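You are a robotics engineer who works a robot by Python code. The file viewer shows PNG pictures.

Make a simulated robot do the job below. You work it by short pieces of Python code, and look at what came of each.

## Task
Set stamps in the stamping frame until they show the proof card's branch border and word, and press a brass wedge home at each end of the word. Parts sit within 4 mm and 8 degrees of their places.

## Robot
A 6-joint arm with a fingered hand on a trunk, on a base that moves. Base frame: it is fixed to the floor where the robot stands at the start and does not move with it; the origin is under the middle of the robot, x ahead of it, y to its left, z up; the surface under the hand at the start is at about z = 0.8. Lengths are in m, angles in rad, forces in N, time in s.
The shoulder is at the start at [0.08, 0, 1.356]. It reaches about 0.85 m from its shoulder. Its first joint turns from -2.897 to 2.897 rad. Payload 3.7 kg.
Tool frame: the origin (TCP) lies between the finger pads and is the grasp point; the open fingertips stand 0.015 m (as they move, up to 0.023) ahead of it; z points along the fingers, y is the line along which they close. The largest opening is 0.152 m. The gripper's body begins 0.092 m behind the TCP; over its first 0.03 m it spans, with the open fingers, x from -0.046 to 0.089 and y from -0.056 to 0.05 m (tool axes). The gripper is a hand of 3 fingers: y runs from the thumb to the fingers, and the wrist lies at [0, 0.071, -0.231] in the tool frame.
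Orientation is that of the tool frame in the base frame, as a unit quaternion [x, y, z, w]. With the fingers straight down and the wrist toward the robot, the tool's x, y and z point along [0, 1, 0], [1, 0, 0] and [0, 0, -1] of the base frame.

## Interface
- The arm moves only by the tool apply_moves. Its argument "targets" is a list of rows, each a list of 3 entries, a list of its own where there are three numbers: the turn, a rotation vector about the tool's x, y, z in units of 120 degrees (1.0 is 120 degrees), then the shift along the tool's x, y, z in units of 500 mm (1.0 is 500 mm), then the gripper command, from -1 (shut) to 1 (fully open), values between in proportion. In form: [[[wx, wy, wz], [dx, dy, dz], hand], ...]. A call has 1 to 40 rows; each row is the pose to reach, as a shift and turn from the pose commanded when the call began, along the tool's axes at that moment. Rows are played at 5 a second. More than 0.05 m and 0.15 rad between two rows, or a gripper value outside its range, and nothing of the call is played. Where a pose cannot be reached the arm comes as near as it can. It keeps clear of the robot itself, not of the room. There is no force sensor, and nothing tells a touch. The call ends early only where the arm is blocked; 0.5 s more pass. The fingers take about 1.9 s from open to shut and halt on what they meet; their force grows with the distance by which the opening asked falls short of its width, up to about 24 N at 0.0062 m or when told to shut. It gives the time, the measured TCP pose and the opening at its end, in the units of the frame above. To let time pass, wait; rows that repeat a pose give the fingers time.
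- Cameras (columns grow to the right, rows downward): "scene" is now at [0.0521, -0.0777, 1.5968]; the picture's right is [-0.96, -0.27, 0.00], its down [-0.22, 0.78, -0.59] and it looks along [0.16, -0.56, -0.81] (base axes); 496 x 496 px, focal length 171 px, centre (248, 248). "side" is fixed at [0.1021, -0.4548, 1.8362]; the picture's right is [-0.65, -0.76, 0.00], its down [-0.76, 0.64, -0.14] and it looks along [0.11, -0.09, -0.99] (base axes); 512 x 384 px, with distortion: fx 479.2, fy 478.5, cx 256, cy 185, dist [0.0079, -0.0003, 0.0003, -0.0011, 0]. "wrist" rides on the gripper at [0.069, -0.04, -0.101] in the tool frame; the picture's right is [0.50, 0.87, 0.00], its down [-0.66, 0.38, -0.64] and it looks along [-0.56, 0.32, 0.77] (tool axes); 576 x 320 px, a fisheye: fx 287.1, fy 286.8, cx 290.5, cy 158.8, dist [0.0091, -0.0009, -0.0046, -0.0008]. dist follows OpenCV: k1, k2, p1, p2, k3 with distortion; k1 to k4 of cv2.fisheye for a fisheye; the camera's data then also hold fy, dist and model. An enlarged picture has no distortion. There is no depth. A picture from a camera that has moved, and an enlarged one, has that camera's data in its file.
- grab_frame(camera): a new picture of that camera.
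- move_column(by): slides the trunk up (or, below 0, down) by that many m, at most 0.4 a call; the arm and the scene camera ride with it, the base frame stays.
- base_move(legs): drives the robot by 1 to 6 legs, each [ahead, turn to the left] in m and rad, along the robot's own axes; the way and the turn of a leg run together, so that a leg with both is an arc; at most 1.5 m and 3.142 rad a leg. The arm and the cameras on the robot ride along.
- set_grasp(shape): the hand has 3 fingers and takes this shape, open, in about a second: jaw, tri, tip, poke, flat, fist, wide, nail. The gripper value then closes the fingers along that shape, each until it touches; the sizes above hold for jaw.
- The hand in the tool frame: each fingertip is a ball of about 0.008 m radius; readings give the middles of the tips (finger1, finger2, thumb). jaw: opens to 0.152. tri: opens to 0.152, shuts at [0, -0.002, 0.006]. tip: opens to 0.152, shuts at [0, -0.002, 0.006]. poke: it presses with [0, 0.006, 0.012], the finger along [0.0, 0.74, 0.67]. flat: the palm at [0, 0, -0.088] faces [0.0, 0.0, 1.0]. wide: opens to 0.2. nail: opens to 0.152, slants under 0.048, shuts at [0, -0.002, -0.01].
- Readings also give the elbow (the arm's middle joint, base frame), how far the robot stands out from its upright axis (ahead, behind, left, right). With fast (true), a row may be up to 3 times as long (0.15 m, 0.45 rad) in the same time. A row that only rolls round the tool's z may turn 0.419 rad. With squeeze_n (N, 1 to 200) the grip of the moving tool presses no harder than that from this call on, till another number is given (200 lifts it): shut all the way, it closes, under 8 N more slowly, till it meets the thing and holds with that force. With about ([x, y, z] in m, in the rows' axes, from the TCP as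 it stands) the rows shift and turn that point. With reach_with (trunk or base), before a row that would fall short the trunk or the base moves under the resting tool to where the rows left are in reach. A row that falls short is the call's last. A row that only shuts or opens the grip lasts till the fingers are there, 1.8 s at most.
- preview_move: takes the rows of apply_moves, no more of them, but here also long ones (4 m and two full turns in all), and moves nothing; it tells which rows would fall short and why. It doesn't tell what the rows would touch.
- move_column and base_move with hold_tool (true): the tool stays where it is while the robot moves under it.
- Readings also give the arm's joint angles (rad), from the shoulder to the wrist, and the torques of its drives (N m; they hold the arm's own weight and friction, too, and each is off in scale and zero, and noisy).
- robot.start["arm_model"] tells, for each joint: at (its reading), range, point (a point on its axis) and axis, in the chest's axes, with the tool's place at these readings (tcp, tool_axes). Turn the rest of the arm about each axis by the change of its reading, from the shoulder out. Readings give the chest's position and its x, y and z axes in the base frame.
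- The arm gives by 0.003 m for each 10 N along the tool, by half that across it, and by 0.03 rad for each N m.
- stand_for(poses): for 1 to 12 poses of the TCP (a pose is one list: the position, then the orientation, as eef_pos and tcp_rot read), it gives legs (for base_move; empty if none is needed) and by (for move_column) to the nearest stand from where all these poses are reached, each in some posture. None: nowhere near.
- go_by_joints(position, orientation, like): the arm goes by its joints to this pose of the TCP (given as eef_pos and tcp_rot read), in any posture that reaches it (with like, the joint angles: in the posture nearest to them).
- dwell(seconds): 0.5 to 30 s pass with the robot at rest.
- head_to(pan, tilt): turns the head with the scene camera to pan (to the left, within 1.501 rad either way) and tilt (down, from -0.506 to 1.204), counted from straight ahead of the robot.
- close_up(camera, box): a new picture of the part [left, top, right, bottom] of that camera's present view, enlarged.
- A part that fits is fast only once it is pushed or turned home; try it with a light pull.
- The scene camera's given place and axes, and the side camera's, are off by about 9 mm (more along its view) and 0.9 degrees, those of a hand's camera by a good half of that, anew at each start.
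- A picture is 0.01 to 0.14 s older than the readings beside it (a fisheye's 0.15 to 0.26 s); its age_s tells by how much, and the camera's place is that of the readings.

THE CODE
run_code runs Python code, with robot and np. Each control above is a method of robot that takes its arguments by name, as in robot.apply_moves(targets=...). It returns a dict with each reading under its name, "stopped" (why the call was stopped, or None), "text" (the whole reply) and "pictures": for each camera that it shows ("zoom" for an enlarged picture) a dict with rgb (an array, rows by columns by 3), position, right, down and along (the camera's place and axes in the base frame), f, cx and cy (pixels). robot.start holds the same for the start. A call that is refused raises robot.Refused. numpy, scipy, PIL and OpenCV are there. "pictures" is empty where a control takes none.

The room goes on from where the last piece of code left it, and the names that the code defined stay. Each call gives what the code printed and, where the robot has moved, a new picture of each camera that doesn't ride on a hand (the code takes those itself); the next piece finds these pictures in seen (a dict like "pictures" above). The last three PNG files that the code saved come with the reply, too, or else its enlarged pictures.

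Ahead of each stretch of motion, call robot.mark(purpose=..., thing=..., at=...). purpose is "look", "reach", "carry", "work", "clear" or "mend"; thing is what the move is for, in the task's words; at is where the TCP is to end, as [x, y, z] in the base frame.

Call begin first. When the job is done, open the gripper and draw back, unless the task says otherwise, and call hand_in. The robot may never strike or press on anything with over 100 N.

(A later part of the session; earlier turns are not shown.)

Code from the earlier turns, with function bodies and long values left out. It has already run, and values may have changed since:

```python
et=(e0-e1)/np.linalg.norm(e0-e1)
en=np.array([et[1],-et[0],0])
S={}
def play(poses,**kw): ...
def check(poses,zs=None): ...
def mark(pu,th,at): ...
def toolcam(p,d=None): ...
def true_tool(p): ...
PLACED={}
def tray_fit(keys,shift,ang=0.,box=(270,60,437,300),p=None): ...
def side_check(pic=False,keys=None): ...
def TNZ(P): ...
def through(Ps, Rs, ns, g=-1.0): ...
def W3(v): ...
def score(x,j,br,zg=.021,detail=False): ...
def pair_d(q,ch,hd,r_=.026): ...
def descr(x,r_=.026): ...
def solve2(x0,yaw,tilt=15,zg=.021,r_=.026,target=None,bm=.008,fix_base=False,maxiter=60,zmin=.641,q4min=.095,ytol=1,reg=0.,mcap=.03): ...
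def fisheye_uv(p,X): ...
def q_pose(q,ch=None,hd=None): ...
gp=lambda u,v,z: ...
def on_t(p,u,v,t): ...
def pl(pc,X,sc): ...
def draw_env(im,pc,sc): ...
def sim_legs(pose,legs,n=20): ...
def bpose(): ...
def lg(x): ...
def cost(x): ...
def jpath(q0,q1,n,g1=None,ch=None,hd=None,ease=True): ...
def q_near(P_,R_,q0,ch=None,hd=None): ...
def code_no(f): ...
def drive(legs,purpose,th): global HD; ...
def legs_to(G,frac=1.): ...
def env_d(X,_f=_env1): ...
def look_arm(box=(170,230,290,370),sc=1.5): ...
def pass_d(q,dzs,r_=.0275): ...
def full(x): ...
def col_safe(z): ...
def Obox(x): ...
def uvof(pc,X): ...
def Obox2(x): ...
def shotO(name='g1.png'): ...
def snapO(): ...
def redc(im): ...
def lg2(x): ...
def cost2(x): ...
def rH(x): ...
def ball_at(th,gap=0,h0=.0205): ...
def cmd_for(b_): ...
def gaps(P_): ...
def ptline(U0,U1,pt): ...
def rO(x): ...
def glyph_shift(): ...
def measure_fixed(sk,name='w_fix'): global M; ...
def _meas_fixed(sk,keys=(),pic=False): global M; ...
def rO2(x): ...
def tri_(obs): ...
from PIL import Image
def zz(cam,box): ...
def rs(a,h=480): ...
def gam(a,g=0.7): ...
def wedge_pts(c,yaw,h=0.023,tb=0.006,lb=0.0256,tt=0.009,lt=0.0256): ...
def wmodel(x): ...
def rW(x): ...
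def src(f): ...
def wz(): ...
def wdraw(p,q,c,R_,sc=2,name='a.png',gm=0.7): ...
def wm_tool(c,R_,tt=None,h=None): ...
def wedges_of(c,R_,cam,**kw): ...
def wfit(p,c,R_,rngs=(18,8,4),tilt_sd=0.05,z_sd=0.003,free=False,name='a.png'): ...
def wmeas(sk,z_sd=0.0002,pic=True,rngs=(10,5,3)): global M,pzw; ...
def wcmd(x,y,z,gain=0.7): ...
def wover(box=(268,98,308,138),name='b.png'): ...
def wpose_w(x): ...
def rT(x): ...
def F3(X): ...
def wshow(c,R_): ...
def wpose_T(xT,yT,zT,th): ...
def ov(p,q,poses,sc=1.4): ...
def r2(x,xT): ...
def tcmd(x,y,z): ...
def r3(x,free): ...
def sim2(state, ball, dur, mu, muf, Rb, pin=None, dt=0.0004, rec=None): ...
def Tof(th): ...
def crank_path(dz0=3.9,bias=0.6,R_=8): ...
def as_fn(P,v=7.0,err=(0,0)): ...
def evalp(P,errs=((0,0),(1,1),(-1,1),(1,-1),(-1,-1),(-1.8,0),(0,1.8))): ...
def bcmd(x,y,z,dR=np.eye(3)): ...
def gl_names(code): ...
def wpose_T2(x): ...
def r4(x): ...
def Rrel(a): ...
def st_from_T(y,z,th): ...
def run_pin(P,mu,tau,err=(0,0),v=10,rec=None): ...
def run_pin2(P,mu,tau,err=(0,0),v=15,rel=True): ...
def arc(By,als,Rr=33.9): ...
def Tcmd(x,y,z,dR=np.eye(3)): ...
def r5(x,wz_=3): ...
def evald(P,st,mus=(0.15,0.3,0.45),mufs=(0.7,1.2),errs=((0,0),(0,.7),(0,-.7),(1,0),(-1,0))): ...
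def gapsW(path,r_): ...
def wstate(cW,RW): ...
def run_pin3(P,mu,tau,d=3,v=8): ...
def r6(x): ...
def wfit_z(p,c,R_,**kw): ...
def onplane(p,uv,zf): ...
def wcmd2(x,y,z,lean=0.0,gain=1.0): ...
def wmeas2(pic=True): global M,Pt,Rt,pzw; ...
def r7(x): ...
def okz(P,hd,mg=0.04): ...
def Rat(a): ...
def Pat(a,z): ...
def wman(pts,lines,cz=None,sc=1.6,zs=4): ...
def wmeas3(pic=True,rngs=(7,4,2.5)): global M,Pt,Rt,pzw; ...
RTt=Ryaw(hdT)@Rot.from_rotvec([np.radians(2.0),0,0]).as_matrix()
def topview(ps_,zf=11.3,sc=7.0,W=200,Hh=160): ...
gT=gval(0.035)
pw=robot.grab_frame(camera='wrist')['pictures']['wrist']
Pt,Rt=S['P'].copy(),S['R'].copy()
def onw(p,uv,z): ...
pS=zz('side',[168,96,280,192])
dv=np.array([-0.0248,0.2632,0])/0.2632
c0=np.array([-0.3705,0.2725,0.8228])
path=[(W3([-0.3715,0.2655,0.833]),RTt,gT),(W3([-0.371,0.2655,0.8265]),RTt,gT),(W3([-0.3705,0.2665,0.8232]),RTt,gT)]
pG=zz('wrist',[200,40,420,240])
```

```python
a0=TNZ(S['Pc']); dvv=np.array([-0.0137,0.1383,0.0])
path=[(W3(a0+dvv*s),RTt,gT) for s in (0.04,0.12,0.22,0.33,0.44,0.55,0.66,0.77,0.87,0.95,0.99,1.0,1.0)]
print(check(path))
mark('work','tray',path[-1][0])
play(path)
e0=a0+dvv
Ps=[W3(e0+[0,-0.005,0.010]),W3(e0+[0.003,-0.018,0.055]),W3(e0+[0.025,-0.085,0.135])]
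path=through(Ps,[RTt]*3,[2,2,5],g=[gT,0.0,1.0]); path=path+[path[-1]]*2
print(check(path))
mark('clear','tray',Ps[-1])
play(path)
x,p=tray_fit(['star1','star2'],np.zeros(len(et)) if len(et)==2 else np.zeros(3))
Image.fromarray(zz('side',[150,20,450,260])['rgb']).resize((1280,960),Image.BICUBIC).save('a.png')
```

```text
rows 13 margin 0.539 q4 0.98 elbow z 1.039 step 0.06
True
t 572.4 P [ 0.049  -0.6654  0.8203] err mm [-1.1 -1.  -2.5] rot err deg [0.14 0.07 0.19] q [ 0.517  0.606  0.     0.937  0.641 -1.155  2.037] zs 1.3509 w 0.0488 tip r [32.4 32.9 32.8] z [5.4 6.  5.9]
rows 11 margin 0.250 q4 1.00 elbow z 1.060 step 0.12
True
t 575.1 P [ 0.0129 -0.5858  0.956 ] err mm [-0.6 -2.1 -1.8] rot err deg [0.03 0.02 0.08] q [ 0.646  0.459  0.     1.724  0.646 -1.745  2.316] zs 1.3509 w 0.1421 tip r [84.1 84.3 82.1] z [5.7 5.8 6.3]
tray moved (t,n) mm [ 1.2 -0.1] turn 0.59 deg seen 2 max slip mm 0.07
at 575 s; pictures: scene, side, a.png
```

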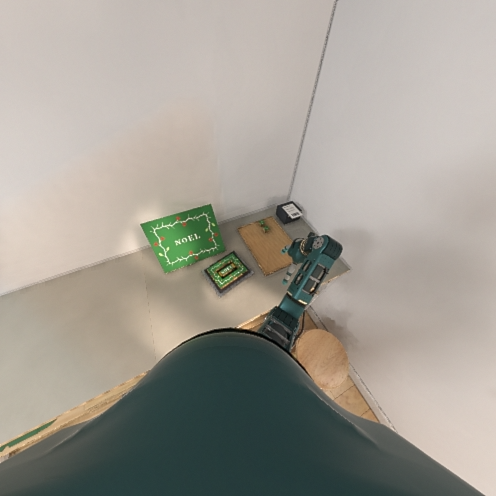

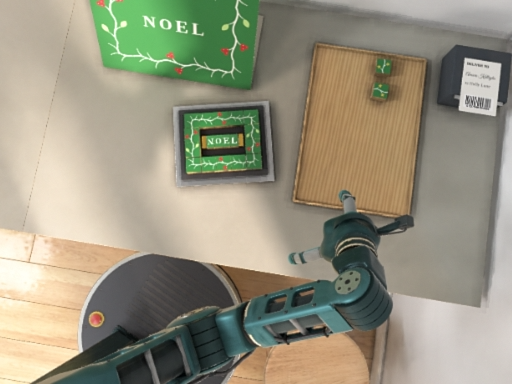

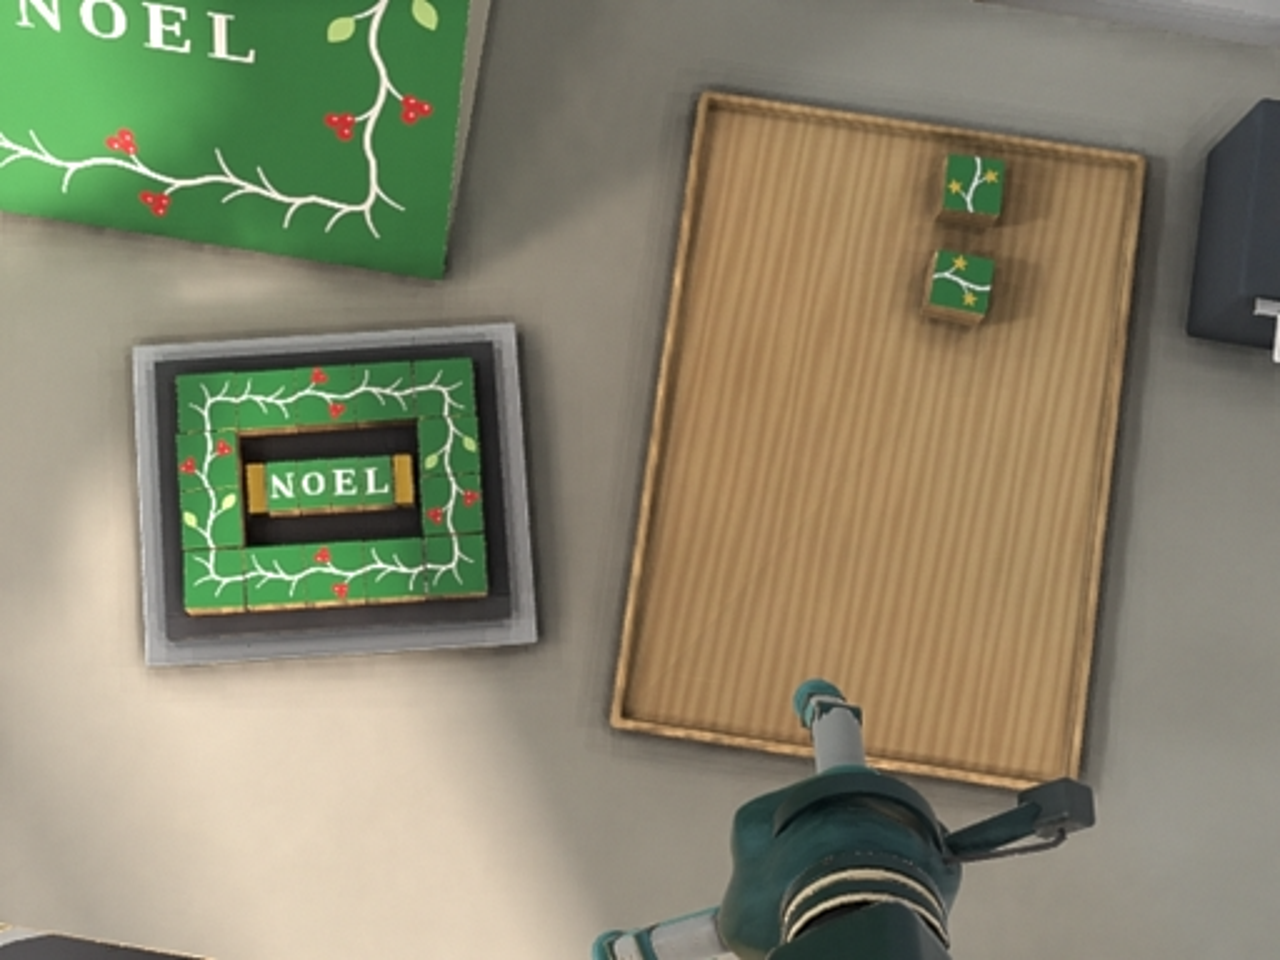

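```python
keep=dict(PLACED)
PLACED.pop('O',None)
try: side_check()
except Exception as e: print('side_check',repr(e))
PLACED.clear(); PLACED.update(keep)
p0=robot.start['pictures']['side']['rgb']; p1=robot.grab_frame(camera='side')['pictures']['side']['rgb']
Image.fromarray(np.hstack([p0,p1])).resize((2048,768),Image.BICUBIC).save('a.png')
pS=zz('side',[168,96,280,192]); Image.fromarray(pS['rgb']).resize((1280,960),Image.BICUBIC).save('b.png')
```

```text
side: leafA (0.1,0.9;0.4), cornC (1.0,0.4;0.1), N (0.3,0.1;0.7), berryD (-0.1,0.0;0.1), berryA (0.1,0.4;0.2), twigB (0.6,-0.1;0.4), berryC (-0.3,0.5;0.4), leafB (0.4,0.5;0.0), berryB (-0.2,0.5;-0.2), twigD (-0.6,0.4;0.1), cornD (-0.4,0.2;-0.3), twigC (0.5,-0.0;0.3), E (-0.4,-0.0;0.8), L (-0.6,-0.4;1.0), twigA (-0.6,-0.4;-0.2), cornA (0.2,0.1;-1.5), cornB (-0.0,-0.2;-1.0)
at 575 s; pictures: b.png
```

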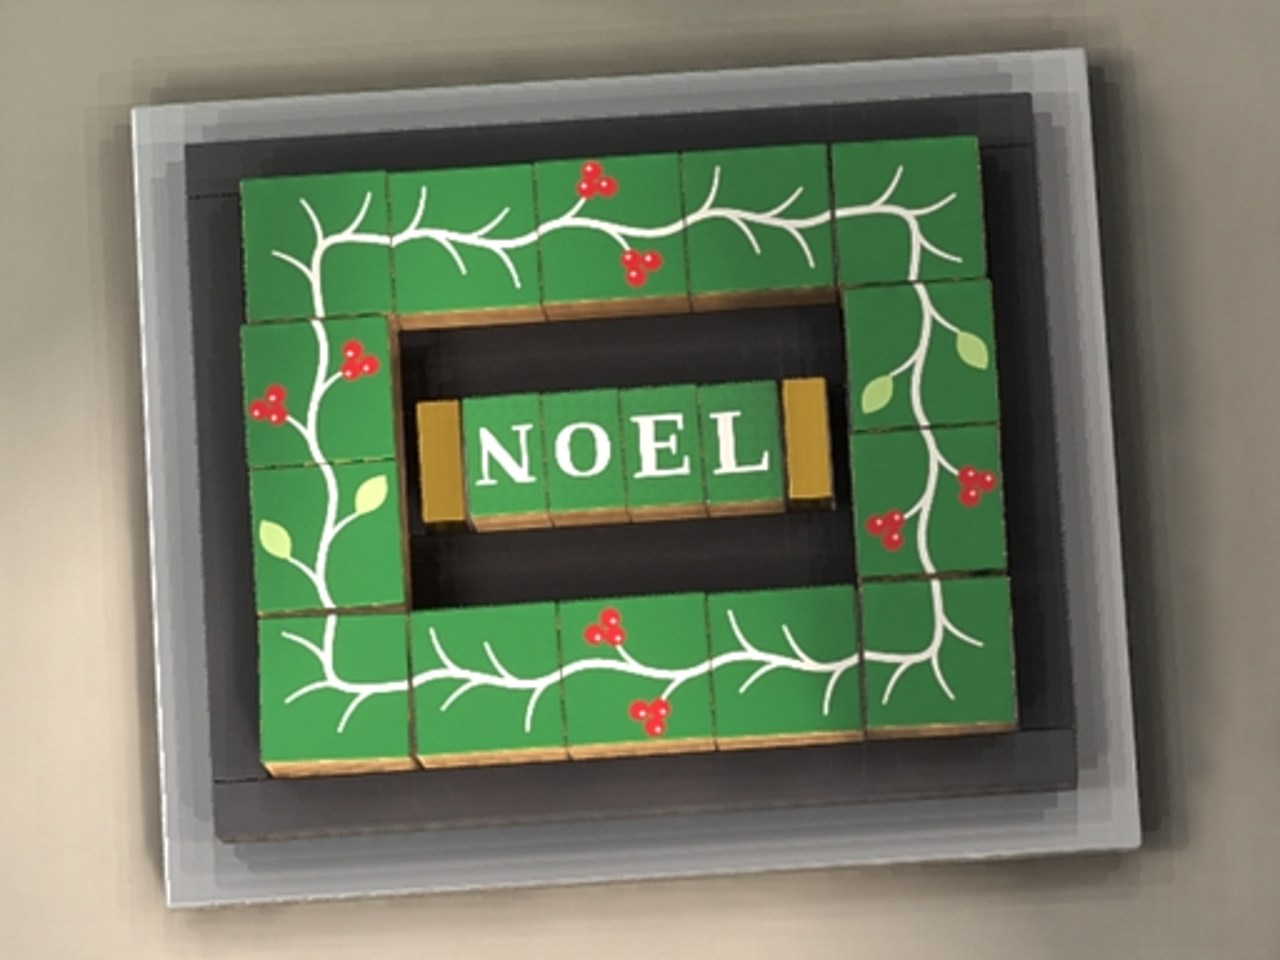

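```python
Image.fromarray(np.vstack([p0,p1])).resize((820,1229),Image.BICUBIC).save('c.png')
```

```text
at 575 s; pictures: c.png
```

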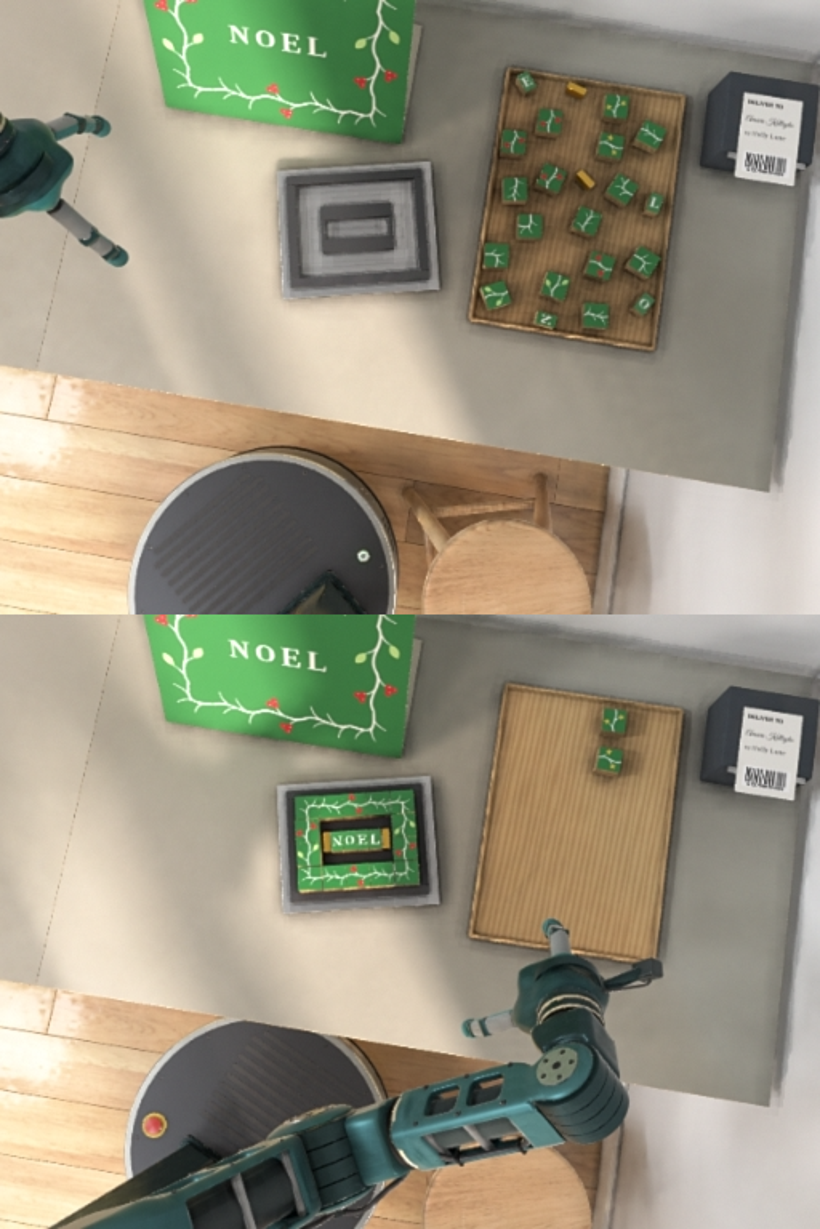

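Request:
hand_in()

```text
Handed in.
```

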